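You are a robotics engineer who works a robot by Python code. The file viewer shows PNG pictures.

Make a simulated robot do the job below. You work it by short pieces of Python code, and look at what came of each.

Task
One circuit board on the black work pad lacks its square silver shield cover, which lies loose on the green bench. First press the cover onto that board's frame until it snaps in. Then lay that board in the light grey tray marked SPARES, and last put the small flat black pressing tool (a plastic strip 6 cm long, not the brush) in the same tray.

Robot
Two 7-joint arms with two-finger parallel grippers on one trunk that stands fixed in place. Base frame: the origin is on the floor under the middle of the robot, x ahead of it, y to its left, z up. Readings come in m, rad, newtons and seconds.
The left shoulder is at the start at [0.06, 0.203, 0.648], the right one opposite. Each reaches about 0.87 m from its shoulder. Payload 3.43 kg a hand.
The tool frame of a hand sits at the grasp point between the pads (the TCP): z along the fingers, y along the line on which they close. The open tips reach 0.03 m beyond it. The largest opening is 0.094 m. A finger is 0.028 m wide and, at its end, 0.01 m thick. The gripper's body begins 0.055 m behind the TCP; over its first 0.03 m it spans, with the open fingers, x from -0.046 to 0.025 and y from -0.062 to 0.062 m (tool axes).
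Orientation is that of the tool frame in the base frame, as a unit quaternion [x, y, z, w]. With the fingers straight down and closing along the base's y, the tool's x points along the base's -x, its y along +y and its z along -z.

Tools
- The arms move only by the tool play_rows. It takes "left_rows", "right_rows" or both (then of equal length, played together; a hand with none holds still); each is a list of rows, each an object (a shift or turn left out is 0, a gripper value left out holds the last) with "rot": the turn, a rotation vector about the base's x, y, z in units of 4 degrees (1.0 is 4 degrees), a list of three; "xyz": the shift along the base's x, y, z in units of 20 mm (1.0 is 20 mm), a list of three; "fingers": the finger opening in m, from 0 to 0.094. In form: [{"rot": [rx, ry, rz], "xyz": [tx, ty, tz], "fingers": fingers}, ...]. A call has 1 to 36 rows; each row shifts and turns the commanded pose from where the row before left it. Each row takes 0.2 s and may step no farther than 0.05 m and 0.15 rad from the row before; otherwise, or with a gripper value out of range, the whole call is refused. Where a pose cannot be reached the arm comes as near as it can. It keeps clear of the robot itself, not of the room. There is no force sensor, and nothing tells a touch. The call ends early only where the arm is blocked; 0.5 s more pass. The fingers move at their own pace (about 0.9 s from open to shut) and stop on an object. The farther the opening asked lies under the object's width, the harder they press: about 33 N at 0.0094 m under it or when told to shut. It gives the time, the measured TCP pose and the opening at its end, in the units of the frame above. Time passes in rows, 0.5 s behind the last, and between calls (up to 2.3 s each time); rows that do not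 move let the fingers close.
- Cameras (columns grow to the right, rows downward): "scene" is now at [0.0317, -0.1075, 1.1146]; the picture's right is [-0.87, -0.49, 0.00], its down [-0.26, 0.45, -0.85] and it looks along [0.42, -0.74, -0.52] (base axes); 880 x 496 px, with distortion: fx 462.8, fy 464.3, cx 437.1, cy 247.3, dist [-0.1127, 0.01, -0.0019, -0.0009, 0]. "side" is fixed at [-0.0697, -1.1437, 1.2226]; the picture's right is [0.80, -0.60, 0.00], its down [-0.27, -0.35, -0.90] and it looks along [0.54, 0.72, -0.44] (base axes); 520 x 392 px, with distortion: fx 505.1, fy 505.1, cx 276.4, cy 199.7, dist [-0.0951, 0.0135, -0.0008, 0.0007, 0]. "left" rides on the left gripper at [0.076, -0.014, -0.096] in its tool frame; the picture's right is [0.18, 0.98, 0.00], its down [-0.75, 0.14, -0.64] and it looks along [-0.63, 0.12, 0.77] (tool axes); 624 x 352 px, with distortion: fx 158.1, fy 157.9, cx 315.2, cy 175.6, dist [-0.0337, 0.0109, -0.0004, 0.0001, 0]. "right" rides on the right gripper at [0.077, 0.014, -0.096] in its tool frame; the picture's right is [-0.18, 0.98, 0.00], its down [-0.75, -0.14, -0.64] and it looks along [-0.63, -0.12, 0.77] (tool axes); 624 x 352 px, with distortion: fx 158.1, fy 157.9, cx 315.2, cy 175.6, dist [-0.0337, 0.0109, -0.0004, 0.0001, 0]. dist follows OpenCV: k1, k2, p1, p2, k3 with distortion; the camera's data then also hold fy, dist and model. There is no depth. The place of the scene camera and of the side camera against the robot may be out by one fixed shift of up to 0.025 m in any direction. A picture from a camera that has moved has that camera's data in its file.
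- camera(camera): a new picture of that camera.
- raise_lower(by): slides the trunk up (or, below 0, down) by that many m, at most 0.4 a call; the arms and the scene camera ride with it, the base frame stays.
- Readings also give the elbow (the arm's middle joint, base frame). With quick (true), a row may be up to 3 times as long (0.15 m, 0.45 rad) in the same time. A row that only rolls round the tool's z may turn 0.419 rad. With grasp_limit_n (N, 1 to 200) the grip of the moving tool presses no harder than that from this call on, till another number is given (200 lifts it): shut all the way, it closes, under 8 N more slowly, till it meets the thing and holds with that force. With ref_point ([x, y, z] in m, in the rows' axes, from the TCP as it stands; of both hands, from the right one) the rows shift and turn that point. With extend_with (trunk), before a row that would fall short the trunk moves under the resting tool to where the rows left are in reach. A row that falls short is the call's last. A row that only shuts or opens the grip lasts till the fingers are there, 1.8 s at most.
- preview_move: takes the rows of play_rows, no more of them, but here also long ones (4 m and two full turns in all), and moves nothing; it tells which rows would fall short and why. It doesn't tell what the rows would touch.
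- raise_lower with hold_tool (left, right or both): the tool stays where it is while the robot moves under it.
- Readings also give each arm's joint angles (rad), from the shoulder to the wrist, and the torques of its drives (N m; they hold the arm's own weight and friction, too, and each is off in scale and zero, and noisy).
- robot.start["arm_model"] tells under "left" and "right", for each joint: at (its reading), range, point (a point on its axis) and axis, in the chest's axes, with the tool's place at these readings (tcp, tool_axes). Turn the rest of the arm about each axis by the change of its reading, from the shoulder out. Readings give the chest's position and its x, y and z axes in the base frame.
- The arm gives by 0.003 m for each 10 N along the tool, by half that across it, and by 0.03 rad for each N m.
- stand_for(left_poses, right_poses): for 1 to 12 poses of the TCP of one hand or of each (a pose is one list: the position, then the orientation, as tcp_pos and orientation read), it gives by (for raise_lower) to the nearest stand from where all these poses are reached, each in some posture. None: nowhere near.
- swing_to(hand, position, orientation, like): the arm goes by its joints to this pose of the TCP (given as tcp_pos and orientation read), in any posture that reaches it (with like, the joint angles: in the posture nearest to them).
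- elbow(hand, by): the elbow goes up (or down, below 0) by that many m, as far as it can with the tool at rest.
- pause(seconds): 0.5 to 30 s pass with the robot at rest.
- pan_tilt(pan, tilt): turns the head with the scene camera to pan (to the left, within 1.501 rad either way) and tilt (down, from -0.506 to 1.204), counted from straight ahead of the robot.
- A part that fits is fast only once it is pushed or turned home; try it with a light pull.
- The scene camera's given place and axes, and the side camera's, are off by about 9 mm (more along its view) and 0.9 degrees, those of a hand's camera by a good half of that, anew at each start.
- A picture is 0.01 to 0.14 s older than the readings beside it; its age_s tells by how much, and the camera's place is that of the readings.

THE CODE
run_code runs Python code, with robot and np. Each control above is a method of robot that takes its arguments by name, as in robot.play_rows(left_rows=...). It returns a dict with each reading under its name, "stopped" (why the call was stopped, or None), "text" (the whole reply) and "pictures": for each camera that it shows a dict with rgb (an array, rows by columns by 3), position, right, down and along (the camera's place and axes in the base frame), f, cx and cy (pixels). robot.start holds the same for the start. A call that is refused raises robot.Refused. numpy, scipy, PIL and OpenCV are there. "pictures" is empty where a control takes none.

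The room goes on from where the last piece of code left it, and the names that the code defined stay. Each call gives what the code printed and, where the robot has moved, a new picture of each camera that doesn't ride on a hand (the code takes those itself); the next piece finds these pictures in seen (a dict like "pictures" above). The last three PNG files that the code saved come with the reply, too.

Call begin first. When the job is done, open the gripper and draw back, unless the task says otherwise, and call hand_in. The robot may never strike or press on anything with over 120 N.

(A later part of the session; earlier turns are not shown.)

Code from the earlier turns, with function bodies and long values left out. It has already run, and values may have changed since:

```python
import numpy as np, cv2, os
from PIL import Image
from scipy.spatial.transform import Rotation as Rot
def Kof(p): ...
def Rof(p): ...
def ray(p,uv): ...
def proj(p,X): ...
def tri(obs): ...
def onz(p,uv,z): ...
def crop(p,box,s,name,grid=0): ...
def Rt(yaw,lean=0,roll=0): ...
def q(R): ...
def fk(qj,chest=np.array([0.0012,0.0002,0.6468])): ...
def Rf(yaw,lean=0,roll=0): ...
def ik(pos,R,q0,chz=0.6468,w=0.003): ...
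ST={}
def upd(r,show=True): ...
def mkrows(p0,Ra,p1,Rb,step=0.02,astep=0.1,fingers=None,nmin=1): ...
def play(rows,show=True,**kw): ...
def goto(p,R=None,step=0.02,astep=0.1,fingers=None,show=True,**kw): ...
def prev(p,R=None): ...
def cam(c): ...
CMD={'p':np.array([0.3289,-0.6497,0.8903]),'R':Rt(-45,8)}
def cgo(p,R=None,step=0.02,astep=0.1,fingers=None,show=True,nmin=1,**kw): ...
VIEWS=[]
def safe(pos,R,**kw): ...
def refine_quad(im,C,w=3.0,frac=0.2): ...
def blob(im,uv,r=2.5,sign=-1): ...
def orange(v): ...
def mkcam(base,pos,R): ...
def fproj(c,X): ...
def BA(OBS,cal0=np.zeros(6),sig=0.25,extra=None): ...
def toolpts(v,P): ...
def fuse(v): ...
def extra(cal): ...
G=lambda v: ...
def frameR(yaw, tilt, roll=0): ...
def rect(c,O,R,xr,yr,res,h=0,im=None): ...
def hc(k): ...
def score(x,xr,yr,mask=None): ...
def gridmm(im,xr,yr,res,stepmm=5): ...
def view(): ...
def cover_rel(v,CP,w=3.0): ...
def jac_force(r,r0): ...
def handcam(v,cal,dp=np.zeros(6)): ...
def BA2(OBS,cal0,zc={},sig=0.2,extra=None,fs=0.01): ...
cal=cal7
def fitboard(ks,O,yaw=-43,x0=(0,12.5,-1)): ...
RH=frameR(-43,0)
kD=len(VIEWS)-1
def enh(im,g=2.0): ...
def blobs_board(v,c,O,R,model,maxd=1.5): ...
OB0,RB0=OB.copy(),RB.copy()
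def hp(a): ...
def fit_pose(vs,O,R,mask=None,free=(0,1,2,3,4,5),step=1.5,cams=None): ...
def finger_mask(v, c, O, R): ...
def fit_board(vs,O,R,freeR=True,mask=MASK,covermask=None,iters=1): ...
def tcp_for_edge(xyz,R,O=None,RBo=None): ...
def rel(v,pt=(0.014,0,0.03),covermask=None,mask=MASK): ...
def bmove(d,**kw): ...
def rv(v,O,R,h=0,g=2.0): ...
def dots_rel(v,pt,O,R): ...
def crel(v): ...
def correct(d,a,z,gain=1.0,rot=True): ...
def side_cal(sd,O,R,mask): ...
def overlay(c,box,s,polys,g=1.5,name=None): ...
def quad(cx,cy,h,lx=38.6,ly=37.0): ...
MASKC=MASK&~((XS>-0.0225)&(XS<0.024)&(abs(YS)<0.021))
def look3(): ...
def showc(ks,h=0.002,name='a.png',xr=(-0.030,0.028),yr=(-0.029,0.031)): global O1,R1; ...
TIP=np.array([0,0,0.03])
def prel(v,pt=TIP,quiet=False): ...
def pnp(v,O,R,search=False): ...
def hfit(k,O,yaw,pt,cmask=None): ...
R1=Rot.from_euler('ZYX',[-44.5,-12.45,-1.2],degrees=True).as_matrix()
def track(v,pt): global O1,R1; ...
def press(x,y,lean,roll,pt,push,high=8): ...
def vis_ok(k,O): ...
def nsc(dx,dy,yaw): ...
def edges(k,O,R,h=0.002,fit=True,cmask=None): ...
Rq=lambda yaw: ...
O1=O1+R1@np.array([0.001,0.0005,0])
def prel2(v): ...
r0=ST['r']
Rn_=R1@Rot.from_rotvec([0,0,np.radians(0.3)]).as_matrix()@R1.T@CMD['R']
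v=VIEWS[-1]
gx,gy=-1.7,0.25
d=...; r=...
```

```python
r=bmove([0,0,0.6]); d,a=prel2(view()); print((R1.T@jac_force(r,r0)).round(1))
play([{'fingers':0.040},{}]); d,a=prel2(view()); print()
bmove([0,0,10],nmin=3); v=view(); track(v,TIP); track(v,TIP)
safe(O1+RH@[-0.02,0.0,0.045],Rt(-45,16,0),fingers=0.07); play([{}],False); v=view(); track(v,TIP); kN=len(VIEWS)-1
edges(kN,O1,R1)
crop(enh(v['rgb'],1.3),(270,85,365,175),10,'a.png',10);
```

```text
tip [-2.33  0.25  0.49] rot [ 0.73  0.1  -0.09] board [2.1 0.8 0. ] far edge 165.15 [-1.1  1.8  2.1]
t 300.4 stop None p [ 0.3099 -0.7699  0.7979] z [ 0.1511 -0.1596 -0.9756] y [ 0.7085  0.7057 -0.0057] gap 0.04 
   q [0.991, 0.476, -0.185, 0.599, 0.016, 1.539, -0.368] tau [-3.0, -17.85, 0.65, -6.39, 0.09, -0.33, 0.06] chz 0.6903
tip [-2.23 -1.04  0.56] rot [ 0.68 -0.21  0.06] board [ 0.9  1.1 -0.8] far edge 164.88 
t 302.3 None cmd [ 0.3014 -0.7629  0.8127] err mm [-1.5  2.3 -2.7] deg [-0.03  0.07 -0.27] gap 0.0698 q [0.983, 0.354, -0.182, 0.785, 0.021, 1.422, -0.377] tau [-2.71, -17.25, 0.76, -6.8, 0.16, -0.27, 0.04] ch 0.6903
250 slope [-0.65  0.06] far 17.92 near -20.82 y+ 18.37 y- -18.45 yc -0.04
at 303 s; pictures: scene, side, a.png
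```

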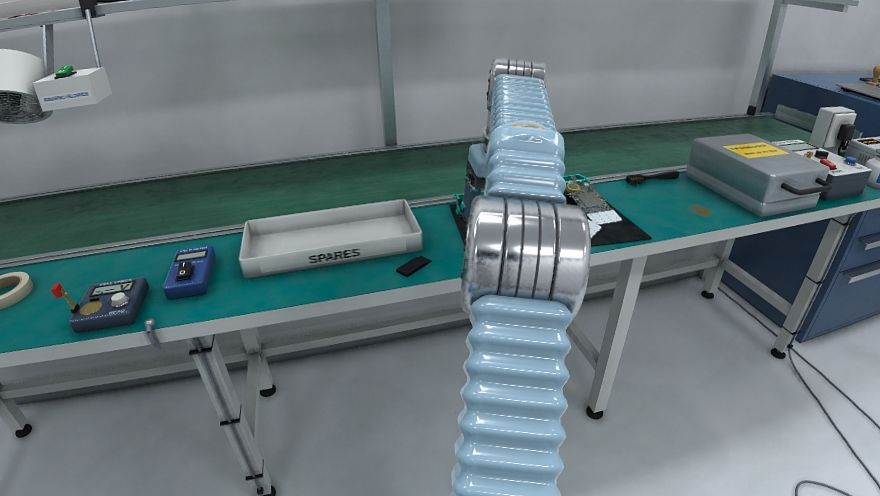

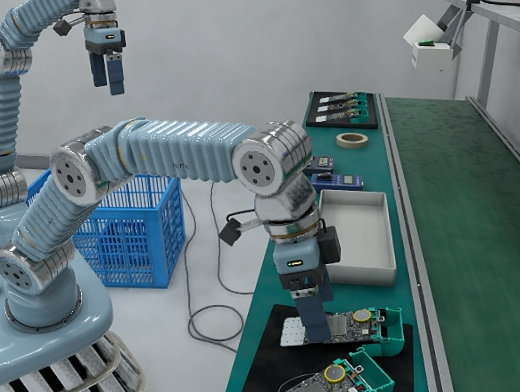

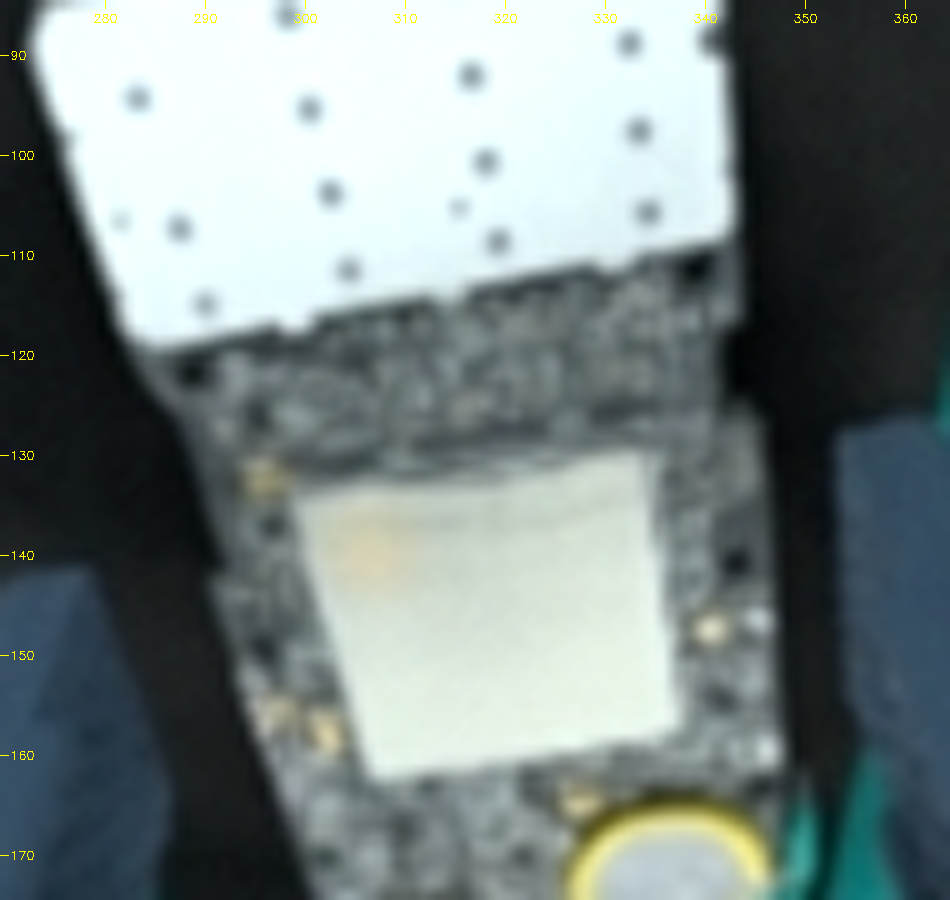

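```python
RP=R1@Rt(0,0.2,0.6)
play([{'fingers':0.004},{},{}],False,grasp_limit_n=60)
safe(O1+R1@np.array([0.0,0,0.009])-RP@TIP+[0.001,-0.002,0.002],RP,astep=0.08,step=0.006)
d,dd,s=track(view(),TIP); print(d)
r0=bmove([0.5-d[0],0.1-d[1],4.5-d[2]]); d,dd,s=track(view(),TIP); print(d)
for i in range(9):
    r=bmove([0.4*(0.5-d[0]),0.4*(0.1-d[1]),-1.0]); d,dd,s=track(view(),TIP); F=R1.T@jac_force(r,r0); print(d.round(2),dd[2],F.round(1))
    if F[2]>3.5: break
p0=CMD['p'].copy(); rec=[]
for z in (12,20,27):
    r=cgo(p0+R1@np.array([0,0,-z])/1000,step=0.006,show=False); rec.append((z,r,view()))
    F=R1.T@jac_force(r,r0)
    if r['stopped'] or F[2]>55: break
if not r['stopped']:
    r=cgo(p0,step=0.012,show=False); rec.append((0,r,view()))
    r=cgo(p0+R1@np.array([0,0,0.012]),step=0.006,show=False); rec.append((-12,r,view()))
else: print(r['text'])
for z,r,w in rec:
    d,dd,s=track(w,TIP); print(z,r['time'],d.round(2),dd[2],'F',(R1.T@jac_force(r,r0)).round(1),r['stopped'],O1,round(s,2))
```

```text
t 305.3 None cmd [ 0.3115 -0.772   0.808 ] err mm [-3.   2.1 -1.6] deg [-0.28 -0.18 -0.21] gap 0.0037 q [0.993, 0.496, -0.187, 0.536, 0.019, 1.58, -0.36] tau [-2.9, -18.15, 0.66, -6.16, 0.17, -0.21, 0.07] ch 0.6903
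[-0.1866 -1.295   8.7299]
[0.5512 0.6716 5.0636]
[1.28 1.16 3.13] 2.84 [-0.7  0.5  0.6]
[1.67 0.41 2.52] 1.94 [-1.3  0.9  1.1]
[1.6  0.02 2.33] 1.94 [-0.5  1.4  2.2]
[ 0.99 -0.26  2.22] 1.91 [-3.   1.2  5. ]
time: 312.5
left_tcp_pos: [0.3068, -0.056, 0.986]
left_orientation: [0.0, 1.0, 0.001, 0.0]
left_finger_gap: 0.0941
left_joint angles: [-1.143, 0.426, -0.19, 1.0, -0.133, 2.009, 0.922]
left_joint torques: [-2.05, -7.64, 1.92, -4.53, -0.03, 0.05, 0.08]
left_elbow: [0.1373, 0.1582, 1.0239]
right_tcp_pos: [0.3103, -0.7723, 0.7991]
right_orientation: [0.387, 0.914, -0.05, 0.108]
right_finger_gap: 0.0037
right_joint angles: [0.991, 0.475, -0.188, 0.599, 0.021, 1.527, -0.36]
right_joint torques: [-2.21, -12.77, 0.18, -3.32, -0.13, -0.57, -0.02]
right_elbow: [0.1575, -0.4542, 0.908]
right joints allow a turn about the tool's z of: [3.491, -2.793]
trunk travel left (down, up): [-0.247, 0.003]
chest position: [0.0012, 0.0003, 0.6904]
chest axes: [[1.0, 0.0001, -0.001], [-0.0001, 1.0, 0.0009], [0.001, -0.0009, 1.0]]
head pan, tilt: [-1.054, 0.546]
stopped in row 2 (right hand): the arm was blocked; the commanded pose is now the measured one
time: 312.5
left_tcp_pos: [0.3068, -0.056, 0.986]
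left_orientation: [0.0, 1.0, 0.001, 0.0]
left_finger_gap: 0.0941
left_joint angles: [-1.143, 0.426, -0.19, 1.0, -0.133, 2.009, 0.922]
left_joint torques: [-2.05, -7.64, 1.92, -4.53, -0.03, 0.05, 0.08]
left_elbow: [0.1373, 0.1582, 1.0239]
right_tcp_pos: [0.3103, -0.7723, 0.7991]
right_orientation: [0.387, 0.914, -0.05, 0.108]
right_finger_gap: 0.0037
right_joint angles: [0.991, 0.475, -0.188, 0.599, 0.021, 1.527, -0.36]
right_joint torques: [-2.21, -12.77, 0.18, -3.32, -0.13, -0.57, -0.02]
right_elbow: [0.1575, -0.4542, 0.908]
right joints allow a turn about the tool's z of: [3.491, -2.793]
trunk travel left (down, up): [-0.247, 0.003]
chest position: [0.0012, 0.0003, 0.6904]
chest axes: [[1.0, 0.0001, -0.001], [-0.0001, 1.0, 0.0009], [0.001, -0.0009, 1.0]]
head pan, tilt: [-1.054, 0.546]
stopped in row 2 (right hand): the arm was blocked; the commanded pose is now the measured one
12 309.6 [ 0.76 -0.34  2.05] 1.6 F [ 2.9  0.1 26.9] None [ 0.3165 -0.7763  0.7681] 0.97
20 310.9 [-0.39 -0.85  1.9 ] 1.56 F [ 3.   0.7 39. ] None [ 0.3166 -0.7762  0.7681] 0.97
27 312.5 [-1.21 -1.52  2.4 ] 1.87 F [-1.4  1.4 10.1] stopped in row 2 (right hand): the arm was blocked; the commanded pose is now the measured one [ 0.3172 -0.7768  0.7682] 0.97
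at 313 s; pictures: scene, side
```

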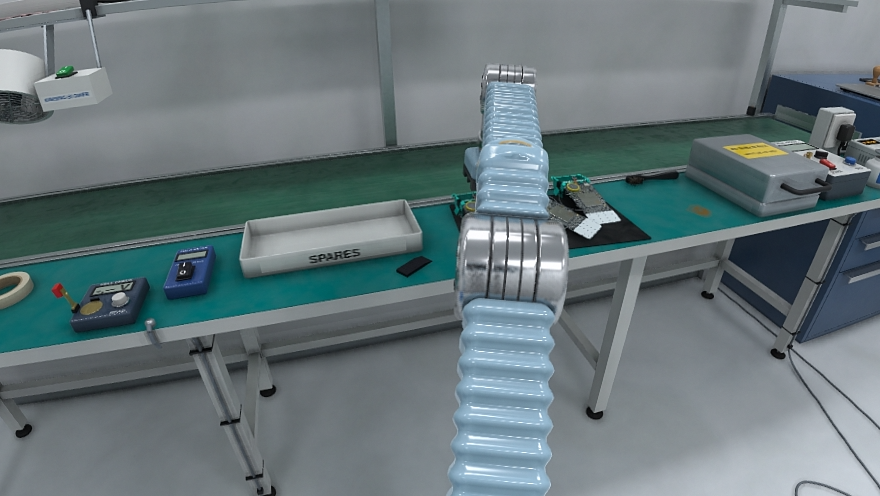

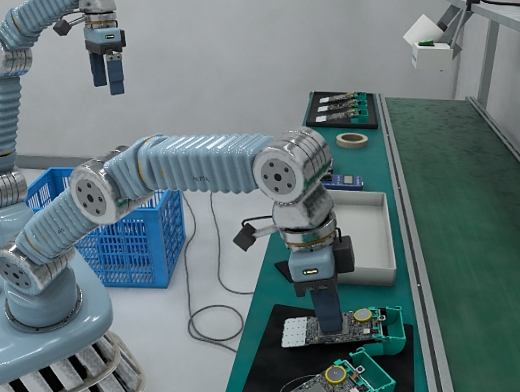

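```python
CMD['p']=VIEWS[-1]['mp'].copy(); CMD['R']=VIEWS[-1]['mR'].copy()
bmove([0,0,12],nmin=2)
safe(O1+RH@[-0.02,0.0,0.045],Rt(-45,16,0),fingers=0.07); play([{},{}],False); v=view(); track(v,TIP); track(v,TIP); kN=len(VIEWS)-1
edges(kN,O1,R1); print(O1,Rot.from_matrix(R1).as_euler('ZYX',degrees=True))
RP=R1@Rt(0,0.2,0.8)
play([{'fingers':0.040},{},{}],False)
safe(O1+R1@np.array([-0.002,0,0.009])-RP@TIP+(CMD['p']-v['mp']),RP,astep=0.08,step=0.006)
d,a=prel2(view()); print()
Rn_=R1@Rot.from_rotvec(-np.radians(a-[0.8,0,0])).as_matrix()@R1.T@CMD['R']
gx,gy=-1.5,0.2
cgo(CMD['p']+R1@np.array([gx-d[0],gy-d[1],5.5-d[2]])/1000+CMD['R']@TIP-Rn_@TIP,Rn_,step=0.006); d,a=prel2(view()); print()
r0=bmove([0.7*(gx-d[0]),0.7*(gy-d[1]),3.5-d[2]]); d,a=prel2(view()); print()
for i in range(10):
    r=bmove([0.4*(gx-d[0]),0.4*(gy-d[1]),-0.7]); v=view(); d,a=prel2(v); F=R1.T@jac_force(r,r0); print('F',F.round(1),r['stopped'])
    if F[2]>3.5 or r['stopped'] or d[2]<0.6: break
```

```text
t 315.0 None cmd [ 0.3025 -0.7632  0.8132] err mm [-0.2 -1.7 -4.9] deg [-0.   -0.05  0.11] gap 0.0696 q [0.986, 0.379, -0.183, 0.75, 0.028, 1.436, -0.382] tau [-2.85, -17.09, 0.83, -6.82, 0.16, -0.25, 0.06] ch 0.6908
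260 slope [-0.64  0.07] far 18.17 near -19.90 y+ 18.64 y- -18.31 yc 0.16
[ 0.3174 -0.7773  0.7683] [-43.4531 -12.4808  -1.443 ]
t 317.6 None cmd [ 0.3096 -0.7681  0.8103] err mm [-0.4 -2.  -3.4] deg [ 0.05  0.04 -0.17] gap 0.0399 q [0.997, 0.501, -0.185, 0.524, 0.021, 1.592, -0.396] tau [-2.86, -18.78, 0.53, -6.43, 0.1, -0.31, 0.0] ch 0.6908
tip [-1.82 -1.17  9.41] rot [ 0.74 -0.19 -0.04] board [-0.4  0.7  0.4] far edge 160.18 
t 318.2 None cmd [ 0.3114 -0.7681  0.8066] err mm [ 0.  -1.5 -4.8] deg [-0.12 -0.06 -0.22] gap 0.0399 q [0.993, 0.499, -0.185, 0.541, 0.019, 1.576, -0.393] tau [-3.39, -19.14, 0.33, -6.24, 0.06, -0.33, 0.09] ch 0.6908
tip [-1.43 -0.19  5.87] rot [ 0.72 -0.13 -0.12] board [-0.4  0.6 -0.9] far edge 161.66 
tip [-1.57  0.26  2.36] rot [ 0.75 -0.16 -0.23] board [-0.1 -0.5 -0.7] far edge 163.54 
tip [-1.63  0.34  2.74] rot [ 0.76 -0.16 -0.23] board [-0.1 -0.5 -0.9] far edge 163.39 F [-0.9  0.7  1.1] None
tip [-2.32  1.79  1.86] rot [ 0.68 -0.14 -0.13] board [-0.3  0.2 -0.3] far edge 164.46 F [-1.1  0.4  0.7] None
tip [-1.02  0.55  1.57] rot [ 0.68 -0.32 -0.21] board [ 0.3 -0.  -0.4] far edge 163.62 F [-1.3  1.2  2.4] None
tip [-0.99  0.33  1.47] rot [ 0.64 -0.33 -0.25] board [ 0.4  0.1 -0.4] far edge 163.62 F [-0.8 -0.1  2.5] None
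tip [-1.15  0.37  1.55] rot [ 0.49 -0.34 -0.22] board [0.6 0.  0.1] far edge 163.65 F [-0.6 -0.1  4.2] None
at 322 s; pictures: scene, side
```

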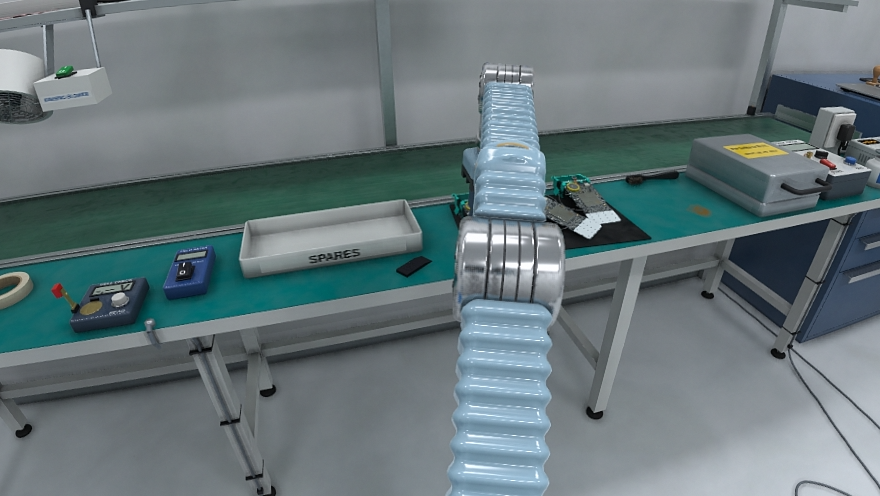

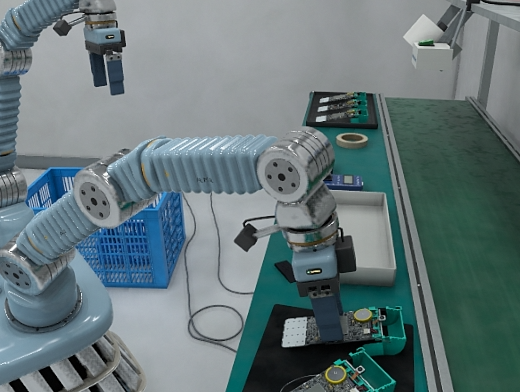

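```python
gx,gy=-3.2,0.3
r=bmove([-2.0,0,1.8]); d,a=prel2(view()); print('F',(R1.T@jac_force(r,r0)).round(1))
for i in range(10):
    r=bmove([0.4*(gx-d[0]),0.4*(gy-d[1]),-0.5]); v=view(); d,a=prel2(v); F=R1.T@jac_force(r,r0); print('F',F.round(1),r['stopped'])
    if F[2]>3.5 or r['stopped'] or d[2]<0.55: break
crop(enh(v['rgb'],1.5),(270,95,365,185),10,'a.png',10);
```

```text
tip [-3.08  0.91  0.74] rot [ 0.62 -0.27 -0.2 ] board [0.3 0.2 0.2] far edge 165.62 F [ 0.6 -0.3  2. ]
tip [-3.35  0.29  0.64] rot [ 0.66 -0.2  -0.13] board [0.4 0.3 0.2] far edge 165.85 F [-0.7 -0.2  2.3] None
tip [-3.49  0.47  0.64] rot [ 0.7  -0.19 -0.1 ] board [0.4 0.2 0.1] far edge 165.91 F [-0.6  1.5  3.1] None
tip [-3.64 -0.15  0.52] rot [ 0.84 -0.16 -0.14] board [ 1.   0.5 -0.1] far edge 166.17 F [-1.9  2.1  3.2] None
at 328 s; pictures: scene, side, a.png
```

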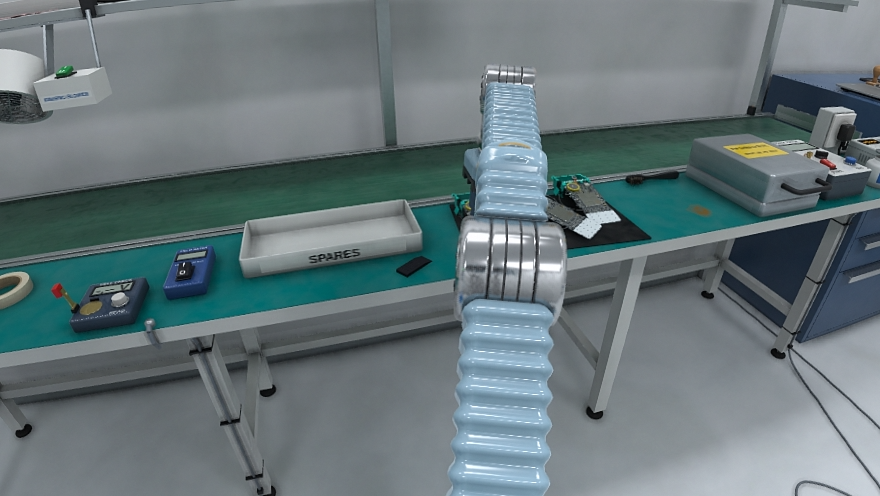

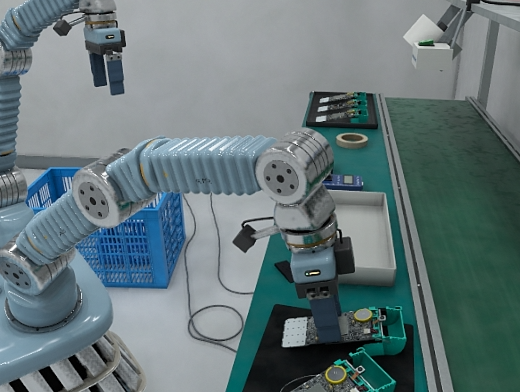

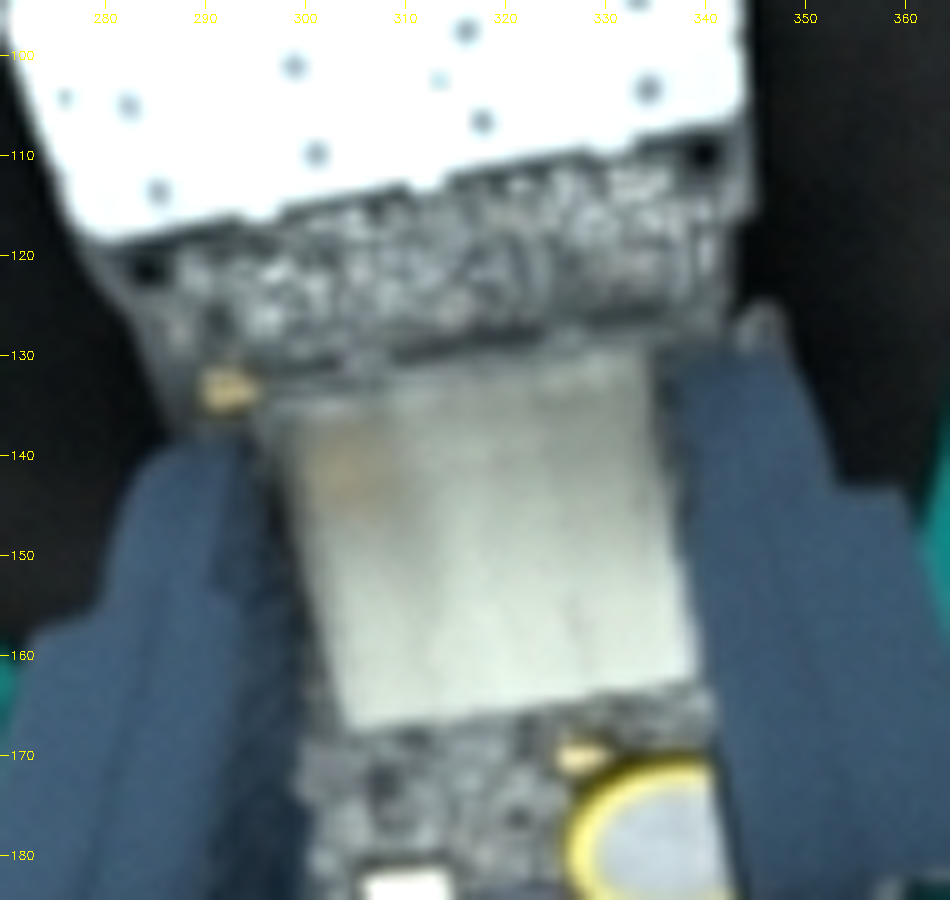

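```python
r=bmove([0,0.3,0.9]); d,a=prel2(view()); print('F',(R1.T@jac_force(r,r0)).round(1))
play([{'fingers':0.032},{},{}],grasp_limit_n=8)
v=view(); d,a=prel2(v); print('F',(R1.T@jac_force(ST['r'],r0)).round(1))
ims=[crop(enh(v['rgb'],1.5),(265,55,365,195),5,None,10)]; sds=[crop(cam('side'),(265,290,415,365),5,None,10)]
for dz in (1.2,1.2,1.2,1.5):
    r=bmove([0,0,dz],nmin=2); v=view(); d,a=prel2(v); print('F',(R1.T@jac_force(r,r0)).round(1),r['right_finger_gap'])
    if r['right_finger_gap']<0.034 or d[2]>3: break
ims.append(crop(enh(v['rgb'],1.5),(265,55,365,195),5,None,10))
sds.append(crop(cam('side'),(265,290,415,365),5,None,10))
Image.fromarray(np.hstack(ims)).save('a.png'); Image.fromarray(np.hstack(sds)).save('b.png')
```

```text
tip [-2.87  0.78  0.91] rot [ 0.65 -0.14 -0.11] board [0.  0.2 0. ] far edge 165.29 F [0.1 0.3 0.1]
t 330.1 stop None p [ 0.31   -0.7701  0.7989] z [ 0.1514 -0.1581 -0.9757] y [ 0.6843  0.7291 -0.012 ] gap 0.0359 
   q [0.991, 0.489, -0.185, 0.572, 0.017, 1.557, -0.401] tau [-3.03, -18.35, 0.84, -6.45, 0.18, -0.2, 0.02] chz 0.6908
tip [-2.95  0.17  1.53] rot [ 0.8  -0.11  0.19] board [-0.3 -0.3  0.6] far edge 165.0 F [-0.9  0.3  1.1]
tip [-2.97  0.16  1.49] rot [ 0.78 -0.06  0.16] board [-0.3 -0.3  0.6] far edge 164.99 F [-0.8  0.4  1.1] 0.0359
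tip [-3.42  1.22  2.86] rot [ 0.74 -0.02 -0.01] board [-0.4 -1.1 -0.2] far edge 164.74 F [-0.5  0.5  1.1] 0.0339
at 331 s; pictures: scene, side, a.png, b.png
```

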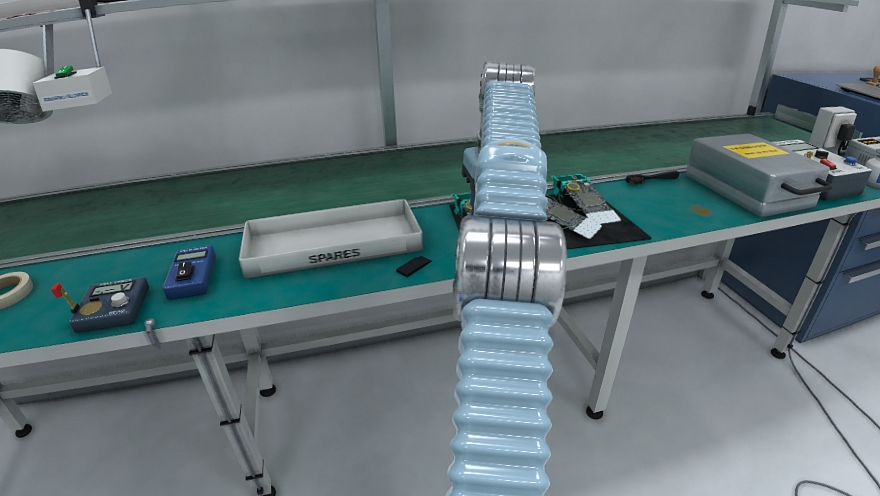

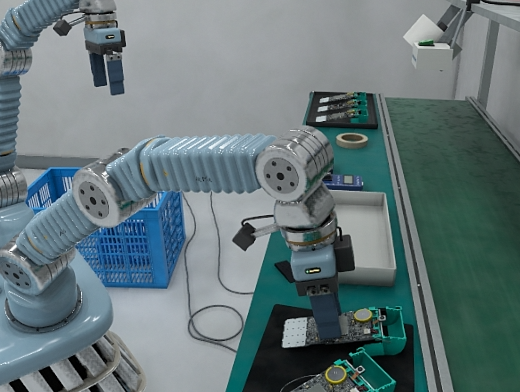

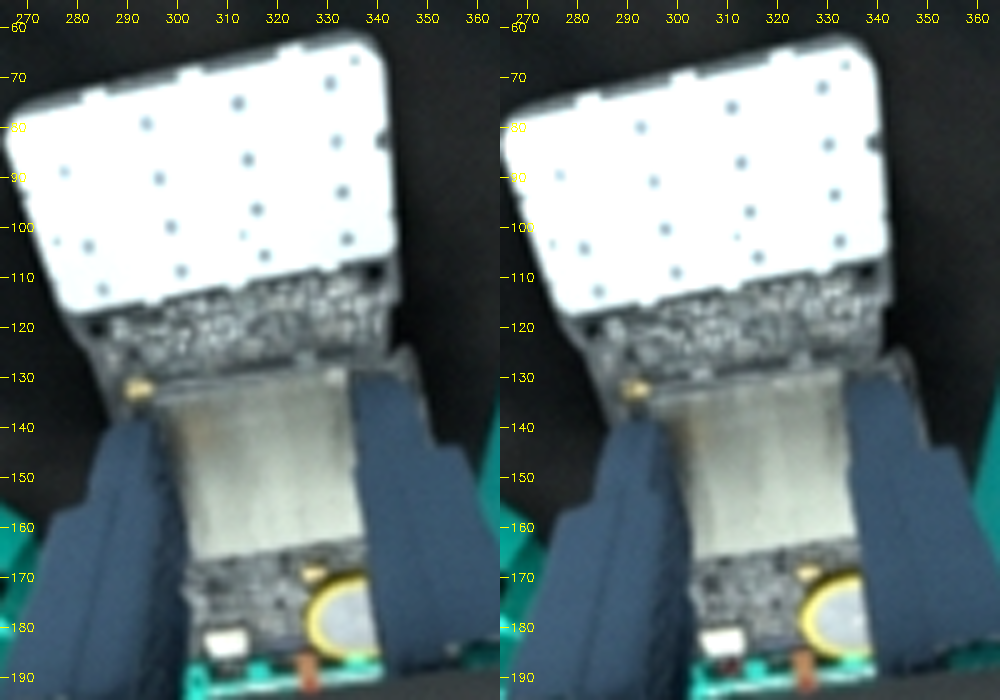

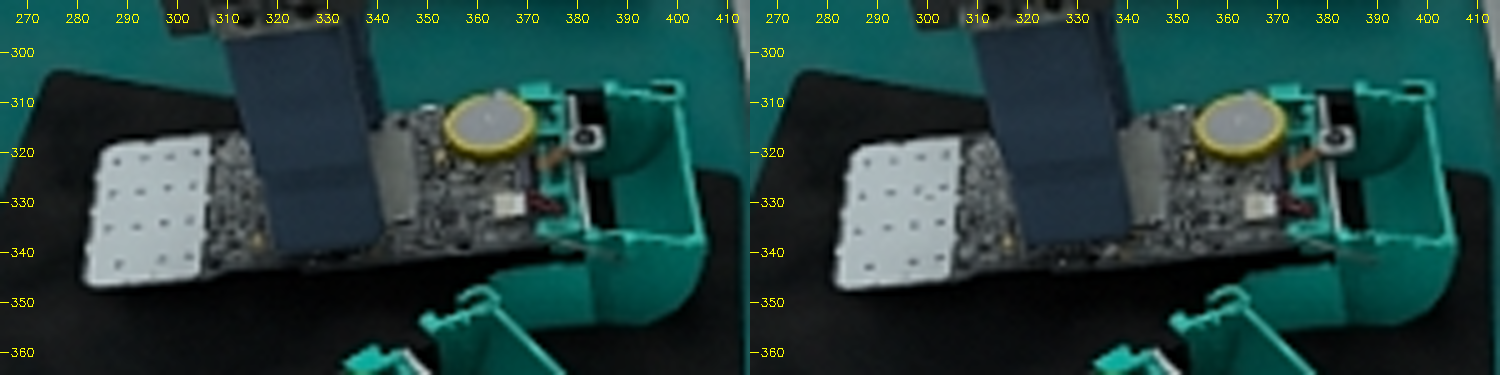

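```python
bmove([0,0,2.5]); play([{'fingers':0.040},{}],False)
v=view(); track(v,TIP); d,a=prel2(v); print(); r0=ST['r']
gx,gy=-3.2,0.2
for i in range(14):
    r=bmove([0.4*(gx-d[0]),0.4*(gy-d[1]),-1.0 if d[2]>3 else -0.5]); v=view(); d,a=prel2(v); F=R1.T@jac_force(r,r0); print('F',F.round(1),r['stopped'])
    if F[2]>3.2 or r['stopped'] or d[2]<0.6: break
play([{'fingers':0.032},{},{}],grasp_limit_n=10)
v=view(); d,a=prel2(v); print('F',(R1.T@jac_force(ST['r'],r0)).round(1))
ims=[crop(enh(v['rgb'],1.5),(265,55,365,195),5,None,10)]; sds=[crop(cam('side'),(265,290,415,365),5,None,10)]
for dz in (1.2,1.2,1.2,1.5):
    r=bmove([0,0,dz],nmin=2); v=view(); d,a=prel2(v); print('F',(R1.T@jac_force(r,r0)).round(1),r['right_finger_gap'])
    if r['right_finger_gap']<0.034 or d[2]>3: break
ims.append(crop(enh(v['rgb'],1.5),(265,55,365,195),5,None,10))
sds.append(crop(cam('side'),(265,290,415,365),5,None,10))
Image.fromarray(np.hstack(ims)).save('a.png'); Image.fromarray(np.hstack(sds)).save('b.png')
```

```text
tip [-3.11  1.72  5.88] rot [ 0.64 -0.13  0.06] board [ 0.  -0.5  0.2] far edge 162.88 
tip [-3.23  1.    4.81] rot [ 0.62 -0.22  0.08] board [ 0.9 -0.   0. ] far edge 163.65 F [-1.   1.   0.7] None
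tip [-2.95  0.12  2.99] rot [ 0.61 -0.23  0.  ] board [-0.1 -0.4  0.2] far edge 164.12 F [-0.5  0.5  0.3] None
tip [-4.24 -0.31  1.98] rot [ 0.68 -0.16 -0.01] board [ 0.4  0.2 -0.7] far edge 165.78 F [-0.2  0.5 -0.4] None
tip [-4.07 -0.36  2.03] rot [ 0.63 -0.26  0.02] board [ 0.6  0.2 -0.5] far edge 165.58 F [-0.9  0.2  0.4] None
tip [-1.98  0.59  1.79] rot [ 0.63 -0.11  0.02] board [-0.1 -0.1 -0.5] far edge 163.97 F [-0.   0.3 -0. ] None
tip [-4.03  1.36  0.93] rot [ 0.62 -0.25 -0.01] board [ 0.2  0.4 -0.3] far edge 166.3 F [-0.4  0.2  1.8] None
tip [-3.74  0.78  0.78] rot [ 0.68 -0.15 -0.02] board [ 0.4  1.2 -0.6] far edge 166.03 F [-0.2 -0.6  2.1] None
tip [-4.    1.    0.63] rot [ 0.74 -0.06  0.03] board [ 0.4  1.2 -0.6] far edge 166.49 F [-1.6  0.6  2.3] None
tip [-3.54  0.51  0.65] rot [ 0.83 -0.17  0.1 ] board [ 0.7 -0.6 -0.2] far edge 165.99 F [-2.6  1.8  3.3] None
t 342.1 stop None p [ 0.3106 -0.7714  0.7972] z [ 0.1517 -0.1565 -0.976 ] y [ 0.6869  0.7267 -0.0098] gap 0.0361 
   q [0.995, 0.492, -0.185, 0.571, 0.021, 1.555, -0.401] tau [-3.19, -17.06, 0.77, -5.25, 0.19, -0.07, 0.01] chz 0.6908
tip [-3.76  0.09  0.47] rot [ 0.85 -0.11 -0.02] board [ 0.9 -0.4 -0.2] far edge 166.31 F [ 0.7 -0.8  2.1]
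tip [-3.76  0.07  0.52] rot [ 0.85 -0.1  -0.  ] board [ 0.8 -0.2 -0.3] far edge 166.26 F [-2.2 -0.8  1.9] 0.0361
tip [-3.74  0.06  0.42] rot [ 0.86 -0.1  -0.04] board [ 2.  -0.9  1.7] far edge 166.34 F [-1.1 -0.1 -0.7] 0.0361
tip [-3.73  0.04  0.38] rot [ 0.81 -0.12 -0.07] board [1.6 0.4 2.8] far edge 166.33 F [-1.3  0.5 -0.7] 0.0361
tip [-3.74  0.04  0.41] rot [ 0.83 -0.14 -0.07] board [ 1.1 -1.1  3.4] far edge 166.31 F [-1.   0.9 -0.9] 0.0361
at 347 s; pictures: scene, side, a.png, b.png
```

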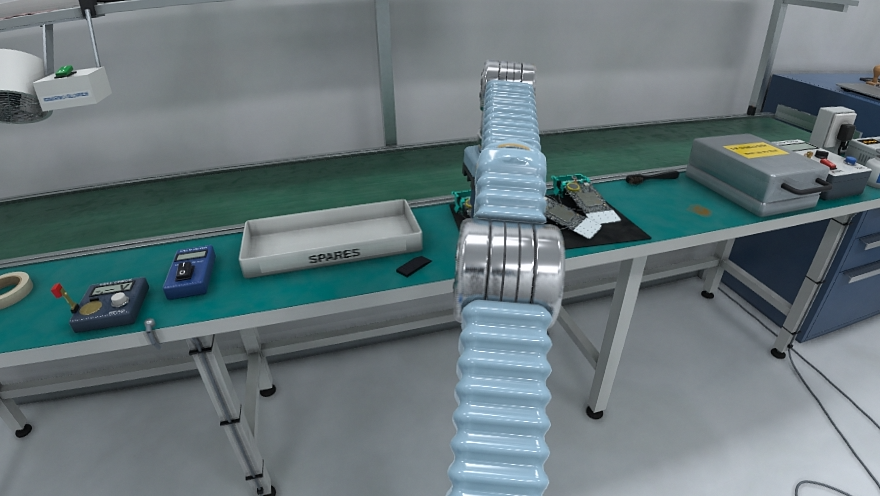

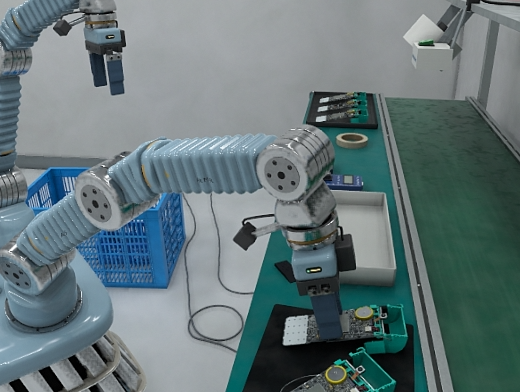

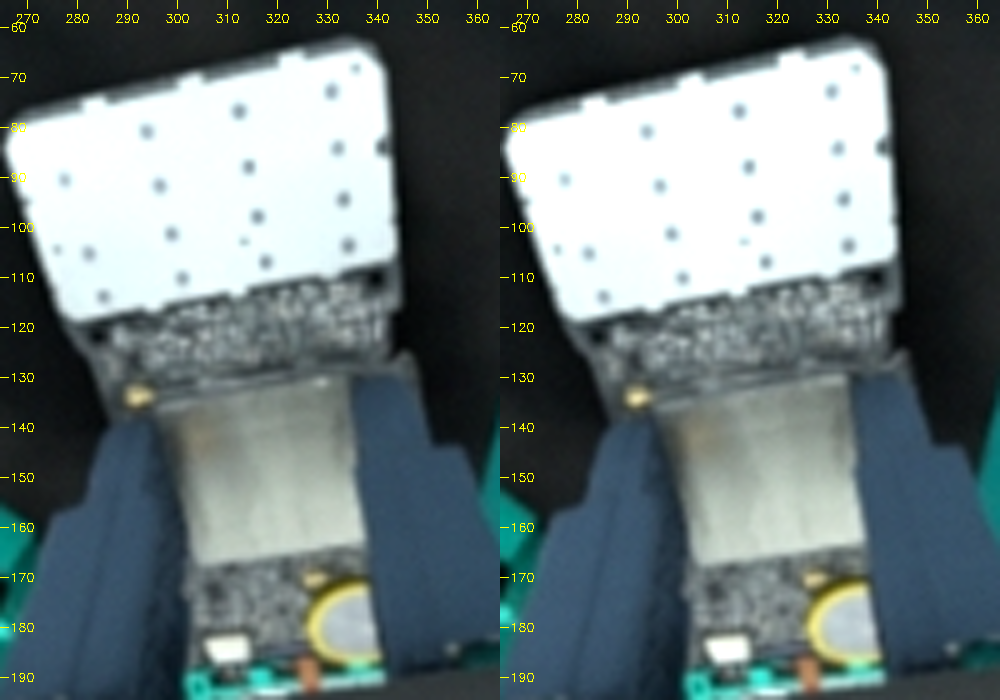

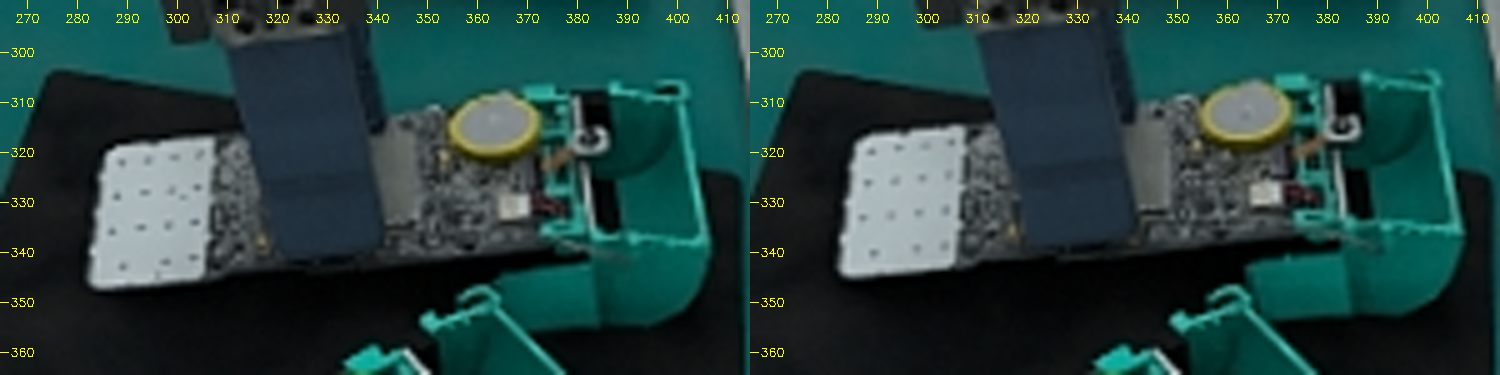

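```python
cgo(CMD['p']+RH@np.array([-0.006,0.007,0]),step=0.003,show=False)
O1=O1+RH@np.array([-0.005,0.006,0.002]); r0=ST['r']
d,a=prel2(view()); print()
for i in range(8):
    r=cgo(CMD['p']+[0,0,-0.0008],show=False); v=view(); d,a=prel2(v); F=R1.T@jac_force(r,r0); print('F',F.round(1),r['right_finger_gap'])
    if F[2]>1.6: break
play([{'fingers':0.040},{}]); d,a=prel2(view()); print()
bmove([0,0,10],nmin=3); O1[2]=0.7685; v=view(); track(v,TIP); track(v,TIP)
safe(O1+RH@[-0.02,0.0,0.045],Rt(-45,16,0),fingers=0.074); play([{},{}],False); v=view(); track(v,TIP); track(v,TIP); kN=len(VIEWS)-1
edges(kN,O1,R1); print(O1,Rot.from_matrix(R1).as_euler('ZYX',degrees=True))
a_=crop(enh(v['rgb'],1.5),(250,70,380,200),6,None,10)
safe(O1+RH@[-0.01,0.03,0.055],Rt(-110,15,12),astep=0.12,step=0.025); va=view()
u=fproj(handcam(va,cal),O1)[0].astype(int)
Image.fromarray(np.hstack([a_,crop(enh(va['rgb'],1.5),(u[0]-65,u[1]-65,u[0]+65,u[1]+65),6,None,10)])).save('a.png')
```

```text
tip [-3.75  0.07  0.45] rot [ 0.82 -0.12 -0.02] board [0.4 1.5 1.6] far edge 166.32 
tip [-3.74  0.04  0.38] rot [ 0.83 -0.12 -0.06] board [0.5 1.4 1.6] far edge 166.35 F [ 0.2 -0.2  0.3] 0.0361
tip [-3.75  0.03  0.42] rot [ 0.84 -0.1  -0.08] board [ 0.3 -0.1  0.8] far edge 166.32 F [ 0.7 -0.2  0.6] 0.0361
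tip [-3.75  0.06  0.4 ] rot [ 0.8  -0.07 -0.04] board [ 0.3  1.7 -0.5] far edge 166.28 F [ 1.3 -1.1 -1. ] 0.0361
tip [-3.75  0.06  0.4 ] rot [ 0.84 -0.08 -0.03] board [-1.5  1.   0.3] far edge 166.26 F [ 0.9 -0.3 -0.5] 0.0361
tip [-3.75  0.06  0.42] rot [ 0.86 -0.09 -0.04] board [-1.3  1.1 -1.8] far edge 166.3 F [-0.6 -0.3  0.6] 0.0361
tip [-3.77  0.07  0.54] rot [ 0.95 -0.18  0.02] board [-1.2  1.2 -2.3] far edge 166.24 F [1.8 0.6 1.8] 0.0361
t 351.5 stop None p [ 0.3099 -0.7619  0.7977] z [ 0.1561 -0.1561 -0.9753] y [ 0.6866  0.727  -0.0064] gap 0.04 
   q [0.974, 0.438, -0.188, 0.674, 0.01, 1.51, -0.393] tau [-2.6, -16.84, 0.61, -5.64, 0.07, -0.26, 0.01] chz 0.6908
tip [-3.61 -1.07  0.49] rot [ 1.14 -0.12  0.6 ] board [-0.6  1.1 -1.9] far edge 166.25 
t 353.3 None cmd [ 0.3038 -0.7553  0.8144] err mm [ 1.3 -1.2 -4.6] deg [-0.29 -0.18 -0.01] gap 0.0739 q [0.962, 0.342, -0.188, 0.813, 0.017, 1.405, -0.37] tau [-2.7, -17.21, 0.81, -6.66, 0.14, -0.3, 0.02] ch 0.6908
301 slope [-0.63  0.07] far 18.11 near -20.20 y+ 18.67 y- -18.32 yc 0.17
[ 0.3181 -0.7685  0.7685] [-43.9918 -12.4901  -1.3226]
t 356.3 None cmd [ 0.3313 -0.7397  0.8235] err mm [ 1.1 -1.3 -3.8] deg [ 0.2   0.37 -0.36] gap 0.0739 q [0.695, 0.307, -0.374, 0.908, -0.133, 1.318, 0.852] tau [-3.11, -15.33, 0.62, -6.92, -0.06, -0.37, 0.02] ch 0.6908
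at 356 s; pictures: scene, side, a.png
```

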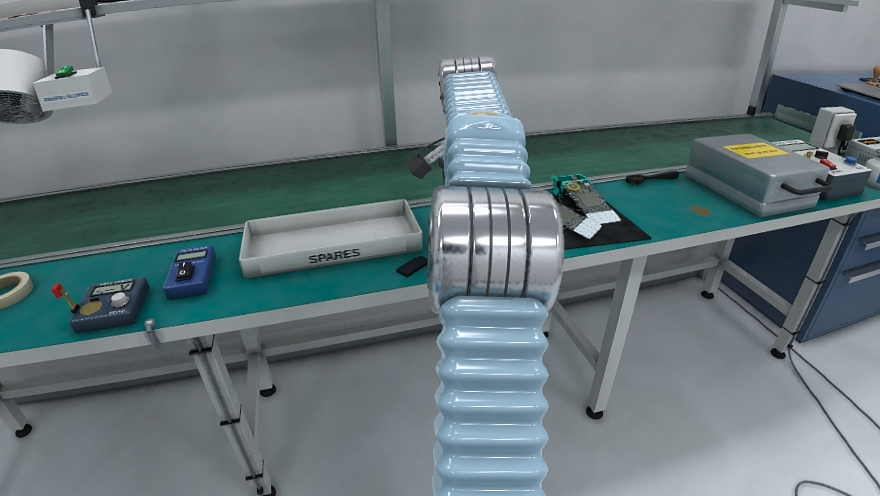

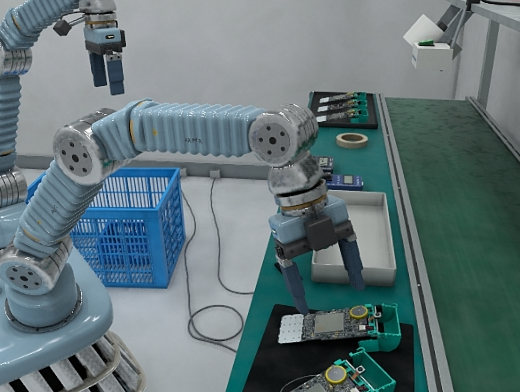

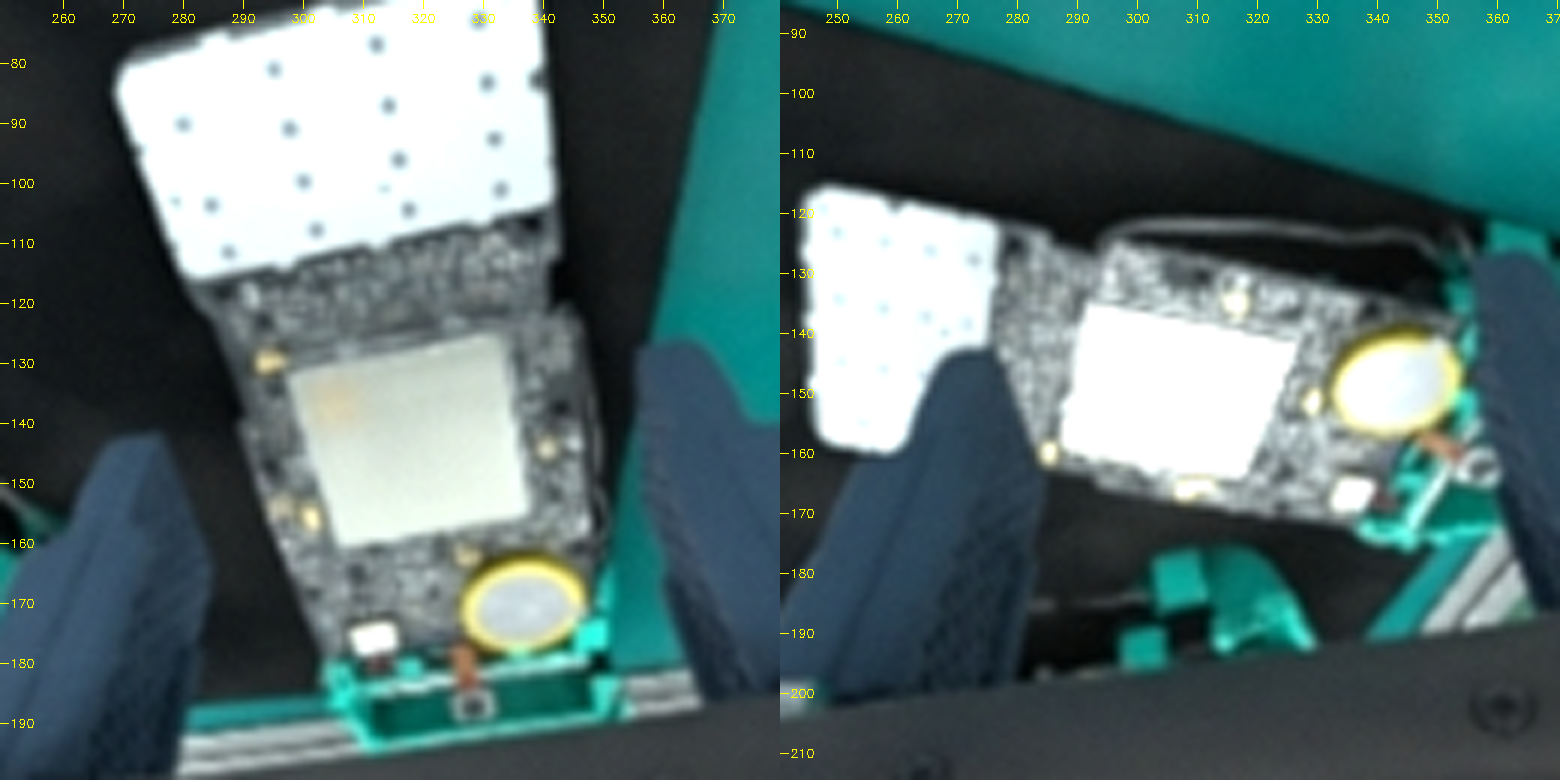

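```python
xr,yr=(-0.036,-0.004),(-0.032,0.036)
def rv(v,O,R,h=0,g=1.6):
    Os,R_,s_=fit_board([v],O,R,False,mask=MASKC)
    return gridmm(enh(rect(handcam(v,cal),Os[0],R_,xr,yr,0.0001,h),g),xr,yr,0.0001)
ims=[rv(VIEWS[kD-1],OB0,RB0),rv(VIEWS[kN],O1,R1),rv(va,O1,R1)]
RP=R1@Rt(0,0.2,0.6)
off=np.array([-0.001,0.001,0.004])
safe(O1+R1@np.array([0.0,0,0.022])-RP@TIP+off,R1@Rt(0,3,0.6),astep=0.12,fingers=0.004,grasp_limit_n=60); play([{},{},{}],False)
safe(O1+R1@np.array([0.001,0,0.008])-RP@TIP+off,RP,astep=0.08,step=0.006)
v=view(); d,dd,s=track(v,TIP); print(d); ims.append(rv(v,O1,R1))
r0=bmove([1-d[0],0.1-d[1],4.5-d[2]]); d,dd,s=track(view(),TIP); print(d)
for i in range(9):
    r=bmove([0.4*(1-d[0]),0.4*(0.1-d[1]),-1.0]); d,dd,s=track(view(),TIP); F=R1.T@jac_force(r,r0); print(d.round(2),dd[2],F.round(1))
    if F[2]>3.5: break
p0=CMD['p'].copy(); rec=[]
for z in (11,18):
    r=cgo(p0+R1@np.array([0,0,-z])/1000,step=0.006,show=False); rec.append((z,r,view()))
    if r['stopped']: break
if r['stopped']: CMD['p']=ST['p'].copy(); CMD['R']=ST['R'].copy(); p0=CMD['p'].copy()
r=cgo(p0,step=0.012,show=False); rec.append((0,r,view()))
r=cgo(p0+R1@np.array([0,0,0.014]),step=0.006,show=False); rec.append((-12,r,view()))
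for z,r,w in rec:
    d,dd,s=track(w,TIP); print(z,r['time'],d.round(2),dd[2],'F',(R1.T@jac_force(r,r0)).round(1),r['stopped'],O1,round(s,2))
Image.fromarray(np.hstack(ims)).save('a.png')
```

```text
t 358.6 None cmd [ 0.3096 -0.759   0.8232] err mm [ 0.  -2.9 -2.6] deg [-0.53 -0.07  0.33] gap 0.0038 q [0.958, 0.387, -0.197, 0.702, 0.016, 1.475, -0.389] tau [-2.72, -17.79, 0.82, -6.23, 0.14, -0.41, 0.04] ch 0.6908
t 360.4 None cmd [ 0.3122 -0.762   0.8098] err mm [ 0.6 -1.8 -4.5] deg [0.04 0.13 0.33] gap 0.0038 q [0.967, 0.461, -0.202, 0.609, 0.014, 1.55, -0.384] tau [-3.32, -18.18, 0.35, -6.53, 0.03, -0.23, 0.08] ch 0.6908
[ 0.3085 -1.7378  7.5779]
[ 0.2552 -0.5902  5.7767]
[0.21 0.1  4.76] 4.3 [-0.4  0.3  0.4]
[0.67 1.24 3.5 ] 3.21 [-0.8  0.2  0.9]
[0.87 0.68 2.53] 2.25 [-1.1  0.4  1.2]
[1.22 0.92 2.28] 2.02 [-0.  -0.5  1.3]
[0.86 1.06 2.39] 2.0 [-2.3  2.   3.9]
11 365.6 [0.91 0.77 2.14] 1.69 F [-0.5  0.6 25.7] None [ 0.3185 -0.7688  0.7686] 0.96
18 366.7 [0.86 0.72 1.93] 1.61 F [-2.3  0.1 36.4] None [ 0.3187 -0.7689  0.7683] 0.96
0 367.9 [0.78 0.72 2.36] 1.87 F [-4.1  0.7  5.9] None [ 0.3188 -0.7691  0.7684] 0.96
-12 369.2 [ 0.97  0.51 14.65] 14.33 F [0.3 0.4 0.3] None [ 0.3188 -0.769   0.7686] 0.97
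at 369 s; pictures: scene, side, a.png
```

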